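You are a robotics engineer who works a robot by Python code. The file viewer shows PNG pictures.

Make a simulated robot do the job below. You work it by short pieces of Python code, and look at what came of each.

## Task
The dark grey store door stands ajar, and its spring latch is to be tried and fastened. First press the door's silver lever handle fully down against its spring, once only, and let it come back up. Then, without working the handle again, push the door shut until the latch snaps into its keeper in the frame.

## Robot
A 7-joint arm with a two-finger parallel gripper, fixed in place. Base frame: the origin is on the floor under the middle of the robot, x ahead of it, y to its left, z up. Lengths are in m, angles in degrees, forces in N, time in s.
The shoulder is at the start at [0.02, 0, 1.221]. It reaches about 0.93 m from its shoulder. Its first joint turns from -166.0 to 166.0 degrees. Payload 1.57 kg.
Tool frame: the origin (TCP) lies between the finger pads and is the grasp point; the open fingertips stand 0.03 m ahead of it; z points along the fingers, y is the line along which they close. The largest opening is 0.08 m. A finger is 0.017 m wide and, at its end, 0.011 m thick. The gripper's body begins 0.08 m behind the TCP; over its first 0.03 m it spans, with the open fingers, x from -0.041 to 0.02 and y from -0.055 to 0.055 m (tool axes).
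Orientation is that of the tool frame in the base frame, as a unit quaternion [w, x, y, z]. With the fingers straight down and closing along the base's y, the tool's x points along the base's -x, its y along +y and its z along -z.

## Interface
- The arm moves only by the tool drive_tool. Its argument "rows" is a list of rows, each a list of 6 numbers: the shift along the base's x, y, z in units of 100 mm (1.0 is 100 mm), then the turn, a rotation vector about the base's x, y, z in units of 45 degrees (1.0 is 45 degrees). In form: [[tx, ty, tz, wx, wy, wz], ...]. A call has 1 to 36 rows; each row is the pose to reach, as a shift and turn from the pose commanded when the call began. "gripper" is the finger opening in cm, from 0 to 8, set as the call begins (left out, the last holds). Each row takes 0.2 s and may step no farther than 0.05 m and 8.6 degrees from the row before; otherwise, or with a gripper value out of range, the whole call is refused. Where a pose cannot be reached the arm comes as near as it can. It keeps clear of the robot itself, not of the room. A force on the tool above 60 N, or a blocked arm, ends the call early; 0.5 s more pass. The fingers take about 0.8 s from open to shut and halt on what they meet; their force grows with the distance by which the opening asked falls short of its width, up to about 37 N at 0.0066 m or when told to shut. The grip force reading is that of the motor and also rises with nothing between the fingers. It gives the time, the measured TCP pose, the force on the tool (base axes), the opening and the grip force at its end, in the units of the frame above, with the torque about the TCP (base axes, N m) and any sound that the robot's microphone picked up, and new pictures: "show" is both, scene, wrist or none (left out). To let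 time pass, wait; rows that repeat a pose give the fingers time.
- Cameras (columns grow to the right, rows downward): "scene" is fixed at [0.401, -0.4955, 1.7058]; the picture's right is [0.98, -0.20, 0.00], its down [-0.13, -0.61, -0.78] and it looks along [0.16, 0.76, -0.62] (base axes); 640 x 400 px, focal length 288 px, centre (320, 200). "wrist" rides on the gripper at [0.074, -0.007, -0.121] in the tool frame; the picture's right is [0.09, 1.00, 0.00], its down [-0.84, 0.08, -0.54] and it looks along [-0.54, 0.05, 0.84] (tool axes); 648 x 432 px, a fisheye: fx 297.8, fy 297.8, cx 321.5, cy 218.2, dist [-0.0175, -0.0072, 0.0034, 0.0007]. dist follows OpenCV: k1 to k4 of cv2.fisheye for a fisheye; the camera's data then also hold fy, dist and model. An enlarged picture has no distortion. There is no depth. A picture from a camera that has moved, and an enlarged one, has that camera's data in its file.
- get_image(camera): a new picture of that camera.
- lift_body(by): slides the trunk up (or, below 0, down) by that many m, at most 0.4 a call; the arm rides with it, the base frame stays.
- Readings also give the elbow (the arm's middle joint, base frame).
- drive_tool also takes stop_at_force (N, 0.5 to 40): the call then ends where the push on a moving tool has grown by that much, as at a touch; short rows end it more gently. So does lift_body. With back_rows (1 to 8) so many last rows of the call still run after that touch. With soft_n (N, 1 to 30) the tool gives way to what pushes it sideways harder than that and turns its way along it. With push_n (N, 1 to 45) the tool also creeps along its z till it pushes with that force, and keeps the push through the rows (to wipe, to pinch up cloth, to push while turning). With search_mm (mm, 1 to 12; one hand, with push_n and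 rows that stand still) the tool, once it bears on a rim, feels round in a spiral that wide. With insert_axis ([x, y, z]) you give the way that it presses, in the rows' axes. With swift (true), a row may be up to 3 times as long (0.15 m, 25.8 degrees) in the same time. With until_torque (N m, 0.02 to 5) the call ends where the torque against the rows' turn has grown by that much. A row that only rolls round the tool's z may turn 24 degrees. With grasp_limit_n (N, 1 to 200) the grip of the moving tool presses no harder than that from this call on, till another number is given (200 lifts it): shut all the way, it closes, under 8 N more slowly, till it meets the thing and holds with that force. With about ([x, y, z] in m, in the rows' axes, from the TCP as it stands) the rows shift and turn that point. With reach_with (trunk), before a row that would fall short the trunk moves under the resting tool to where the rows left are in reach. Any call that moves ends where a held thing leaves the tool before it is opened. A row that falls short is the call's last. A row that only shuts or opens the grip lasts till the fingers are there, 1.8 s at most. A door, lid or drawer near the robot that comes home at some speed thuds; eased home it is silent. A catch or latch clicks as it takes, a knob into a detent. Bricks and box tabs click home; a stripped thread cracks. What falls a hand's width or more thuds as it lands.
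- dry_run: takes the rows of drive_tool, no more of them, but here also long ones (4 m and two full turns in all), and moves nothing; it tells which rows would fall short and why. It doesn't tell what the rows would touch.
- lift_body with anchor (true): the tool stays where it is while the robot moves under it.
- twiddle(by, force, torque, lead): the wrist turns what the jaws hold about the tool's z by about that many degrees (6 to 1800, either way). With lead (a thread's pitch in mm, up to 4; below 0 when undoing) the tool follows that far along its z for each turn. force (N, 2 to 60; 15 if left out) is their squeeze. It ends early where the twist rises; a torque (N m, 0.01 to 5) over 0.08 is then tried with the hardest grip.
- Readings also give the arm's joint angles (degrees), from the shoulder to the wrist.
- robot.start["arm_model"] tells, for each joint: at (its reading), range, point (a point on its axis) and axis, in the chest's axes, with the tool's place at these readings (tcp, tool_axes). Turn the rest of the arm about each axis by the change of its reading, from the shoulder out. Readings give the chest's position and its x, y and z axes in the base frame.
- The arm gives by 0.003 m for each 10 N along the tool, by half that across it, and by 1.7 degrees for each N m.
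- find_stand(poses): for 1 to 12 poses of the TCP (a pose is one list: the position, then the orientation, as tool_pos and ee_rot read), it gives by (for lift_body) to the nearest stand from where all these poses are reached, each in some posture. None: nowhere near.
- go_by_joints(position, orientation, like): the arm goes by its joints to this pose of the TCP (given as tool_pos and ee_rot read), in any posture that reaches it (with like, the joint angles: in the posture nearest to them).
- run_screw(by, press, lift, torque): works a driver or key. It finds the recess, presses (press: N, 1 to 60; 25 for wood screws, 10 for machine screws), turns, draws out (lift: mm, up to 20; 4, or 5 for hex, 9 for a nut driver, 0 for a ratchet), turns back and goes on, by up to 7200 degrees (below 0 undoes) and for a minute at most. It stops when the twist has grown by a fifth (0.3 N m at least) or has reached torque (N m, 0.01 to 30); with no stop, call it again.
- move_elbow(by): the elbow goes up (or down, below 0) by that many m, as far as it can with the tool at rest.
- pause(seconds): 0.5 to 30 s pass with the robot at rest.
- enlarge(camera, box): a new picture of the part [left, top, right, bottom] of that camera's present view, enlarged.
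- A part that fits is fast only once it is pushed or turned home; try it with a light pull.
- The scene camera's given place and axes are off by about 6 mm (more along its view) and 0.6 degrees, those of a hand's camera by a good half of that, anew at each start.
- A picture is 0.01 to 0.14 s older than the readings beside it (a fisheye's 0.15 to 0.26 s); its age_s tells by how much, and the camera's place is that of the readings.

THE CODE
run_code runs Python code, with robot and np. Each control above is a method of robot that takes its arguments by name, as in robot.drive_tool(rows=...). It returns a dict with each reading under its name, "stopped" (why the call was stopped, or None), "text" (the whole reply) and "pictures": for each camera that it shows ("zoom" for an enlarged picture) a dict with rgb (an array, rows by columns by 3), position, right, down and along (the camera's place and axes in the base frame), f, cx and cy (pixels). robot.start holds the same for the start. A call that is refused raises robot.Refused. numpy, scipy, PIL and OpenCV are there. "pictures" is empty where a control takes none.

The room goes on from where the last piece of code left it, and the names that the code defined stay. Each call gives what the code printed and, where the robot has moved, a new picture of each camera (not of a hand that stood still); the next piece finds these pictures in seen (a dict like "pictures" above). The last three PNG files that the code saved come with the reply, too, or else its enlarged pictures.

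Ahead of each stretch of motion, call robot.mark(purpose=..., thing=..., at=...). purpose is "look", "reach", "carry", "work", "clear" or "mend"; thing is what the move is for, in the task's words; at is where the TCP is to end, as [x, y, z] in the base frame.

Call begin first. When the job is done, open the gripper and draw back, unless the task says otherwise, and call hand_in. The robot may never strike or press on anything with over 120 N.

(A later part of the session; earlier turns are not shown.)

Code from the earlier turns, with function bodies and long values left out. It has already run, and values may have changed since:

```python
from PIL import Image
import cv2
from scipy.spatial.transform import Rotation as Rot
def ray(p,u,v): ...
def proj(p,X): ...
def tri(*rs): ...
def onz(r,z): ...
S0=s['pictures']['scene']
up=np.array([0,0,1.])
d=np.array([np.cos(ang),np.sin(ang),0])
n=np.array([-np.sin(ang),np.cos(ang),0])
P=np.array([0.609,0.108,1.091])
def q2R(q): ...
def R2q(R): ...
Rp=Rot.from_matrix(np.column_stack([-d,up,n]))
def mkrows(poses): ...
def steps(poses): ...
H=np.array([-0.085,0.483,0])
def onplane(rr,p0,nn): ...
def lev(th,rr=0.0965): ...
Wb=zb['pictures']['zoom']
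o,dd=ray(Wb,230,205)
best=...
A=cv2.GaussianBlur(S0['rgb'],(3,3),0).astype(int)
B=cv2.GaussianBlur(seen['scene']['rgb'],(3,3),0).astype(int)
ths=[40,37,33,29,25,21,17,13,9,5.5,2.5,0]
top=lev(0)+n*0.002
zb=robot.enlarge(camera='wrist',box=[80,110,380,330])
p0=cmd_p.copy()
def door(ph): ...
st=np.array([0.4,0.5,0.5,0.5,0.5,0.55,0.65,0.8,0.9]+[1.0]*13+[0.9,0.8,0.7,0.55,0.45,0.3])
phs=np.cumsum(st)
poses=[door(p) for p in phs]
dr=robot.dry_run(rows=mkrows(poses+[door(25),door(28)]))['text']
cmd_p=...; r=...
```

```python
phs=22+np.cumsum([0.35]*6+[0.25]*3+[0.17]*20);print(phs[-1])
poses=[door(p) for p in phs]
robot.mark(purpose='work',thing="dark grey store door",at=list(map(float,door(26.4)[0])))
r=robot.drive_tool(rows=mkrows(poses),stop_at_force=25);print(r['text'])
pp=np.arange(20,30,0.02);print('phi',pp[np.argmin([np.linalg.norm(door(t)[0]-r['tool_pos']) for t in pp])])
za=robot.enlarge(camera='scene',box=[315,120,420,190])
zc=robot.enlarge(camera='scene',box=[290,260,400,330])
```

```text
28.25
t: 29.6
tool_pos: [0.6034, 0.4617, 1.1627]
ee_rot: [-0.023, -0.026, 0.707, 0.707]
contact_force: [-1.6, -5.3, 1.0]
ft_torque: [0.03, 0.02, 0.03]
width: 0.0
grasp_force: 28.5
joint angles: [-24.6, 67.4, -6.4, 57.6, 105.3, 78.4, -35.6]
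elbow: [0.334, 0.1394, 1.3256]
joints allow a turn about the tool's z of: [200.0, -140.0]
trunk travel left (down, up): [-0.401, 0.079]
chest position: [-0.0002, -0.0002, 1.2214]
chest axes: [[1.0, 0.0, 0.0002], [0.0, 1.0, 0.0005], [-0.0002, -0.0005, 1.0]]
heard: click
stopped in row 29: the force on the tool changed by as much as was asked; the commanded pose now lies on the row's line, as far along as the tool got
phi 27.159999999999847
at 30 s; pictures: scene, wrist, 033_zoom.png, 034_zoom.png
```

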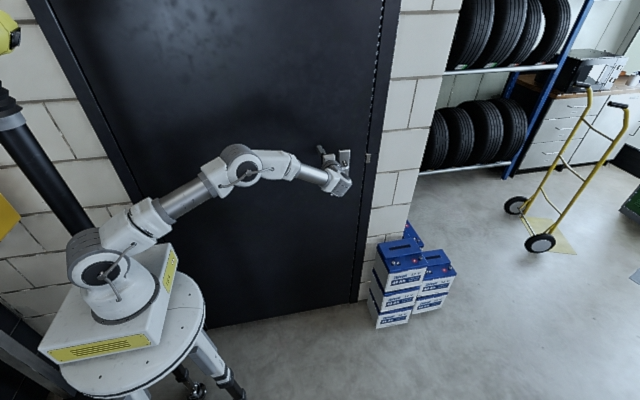

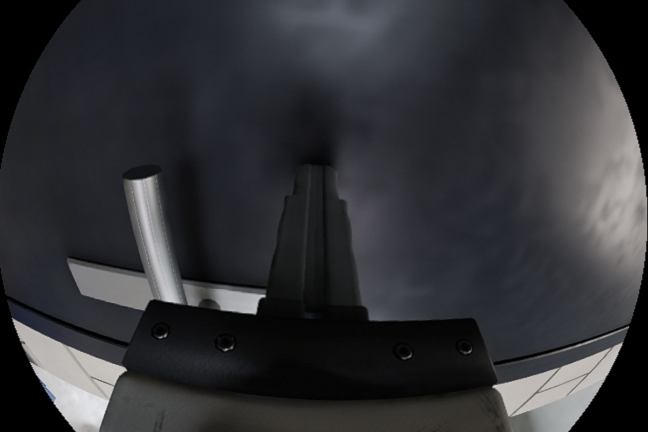

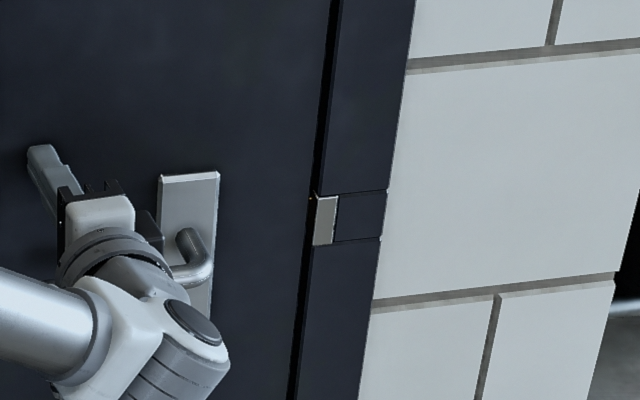

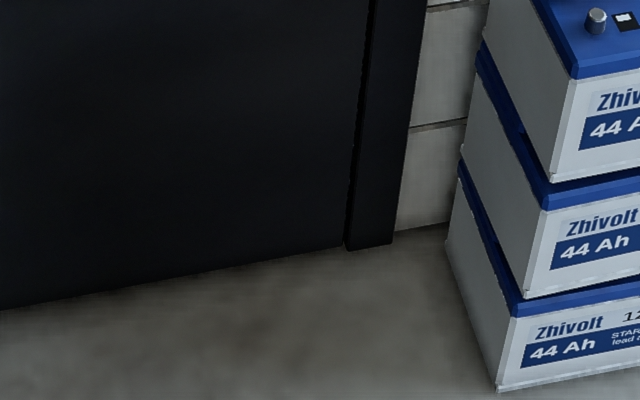

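```python
before=za['pictures']['zoom']['rgb'].copy()
cmd_p=np.array(r['tool_pos']);cmd_R=door(27.2)[1]
way=np.array([-0.2,-1,0.25]);b0=cmd_p.copy()
robot.mark(purpose='clear',thing="dark grey store door",at=list(map(float,b0+way*0.17)))
poses=[(b0+way*k,cmd_R) for k in (0.008,0.025,0.05,0.075)]
r=robot.drive_tool(rows=mkrows(poses));print(r['tool_pos'],r['contact_force'],r['stopped'],r.get('heard'))
cmd_p=poses[-1][0]
poses=[(b0+way*k,cmd_R) for k in (0.1,0.125,0.147,0.163,0.17)]
r=robot.drive_tool(rows=mkrows(poses),gripper=8);print(r['text'])
za=robot.enlarge(camera='scene',box=[315,120,420,190])
zc=robot.enlarge(camera='scene',box=[290,260,400,330])
zb=robot.enlarge(camera='wrist',box=[130,110,330,290])
```

```text
[0.5864, 0.3856, 1.1811] [0.0, -0.8, -0.3] None None
t: 32.4
tool_pos: [0.5667, 0.2936, 1.2041]
ee_rot: [-0.024, -0.025, 0.708, 0.706]
contact_force: [0.2, -0.1, 0.5]
ft_torque: [-0.01, 0.01, 0.0]
width: 0.0798
grasp_force: 0.0
joint angles: [-13.7, 51.6, -10.4, 83.8, 98.0, 93.2, -44.5]
elbow: [0.3139, 0.0654, 1.4217]
joints allow a turn about the tool's z of: [210.0, -130.0]
trunk travel left (down, up): [-0.401, 0.079]
chest position: [0.0001, 0.0003, 1.2213]
chest axes: [[1.0, 0.0, -0.0001], [0.0, 1.0, 0.0], [0.0001, 0.0, 1.0]]
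at 32 s; pictures: scene, wrist, 038_zoom.png, 039_zoom.png, 040_zoom.png
```

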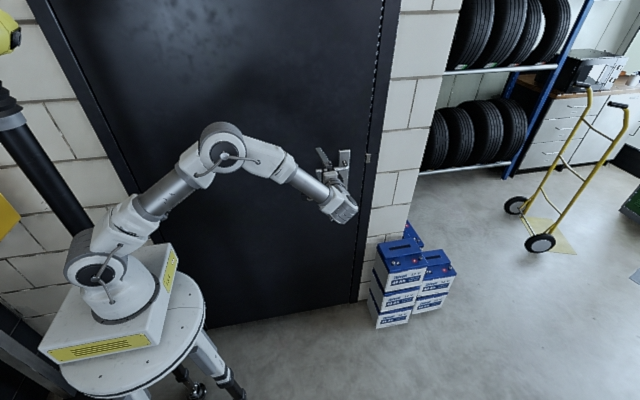

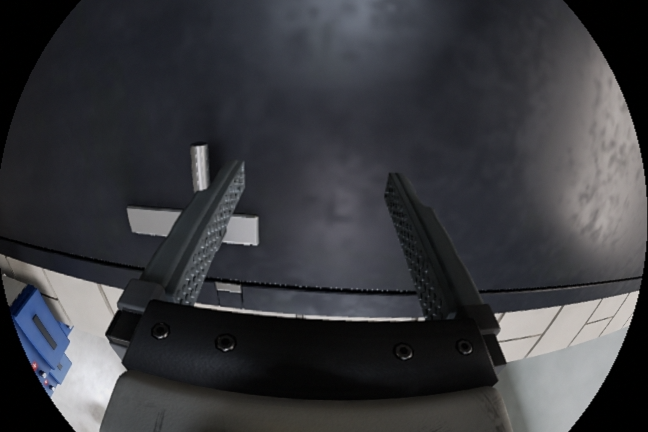

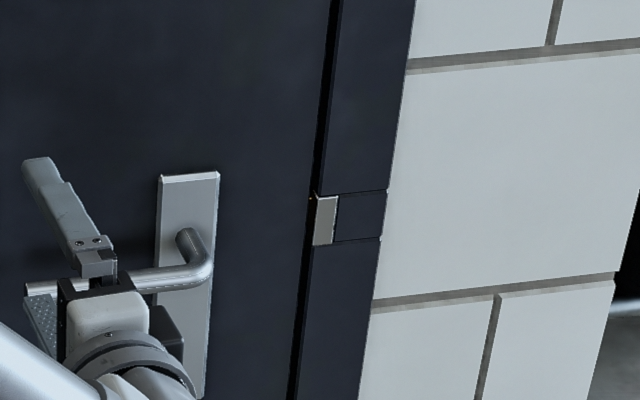

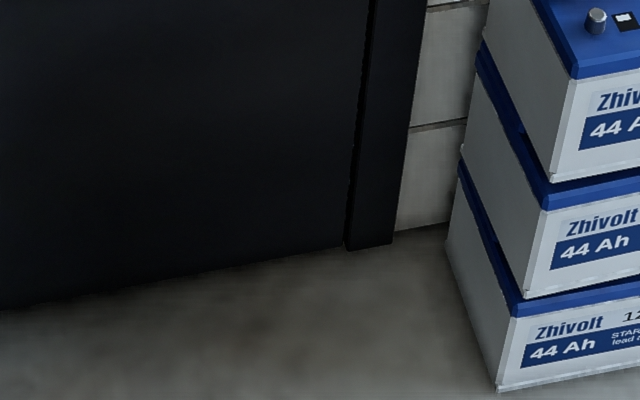

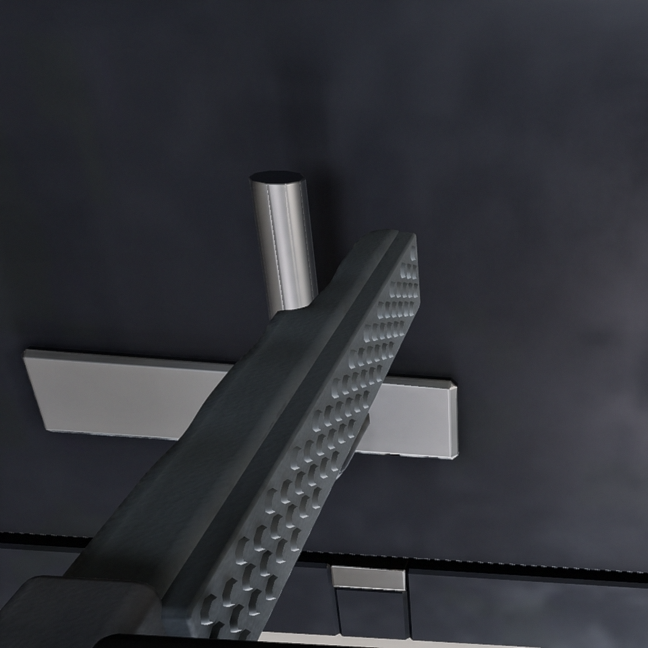

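Request:
hand_in()

```text
Handed in.
```

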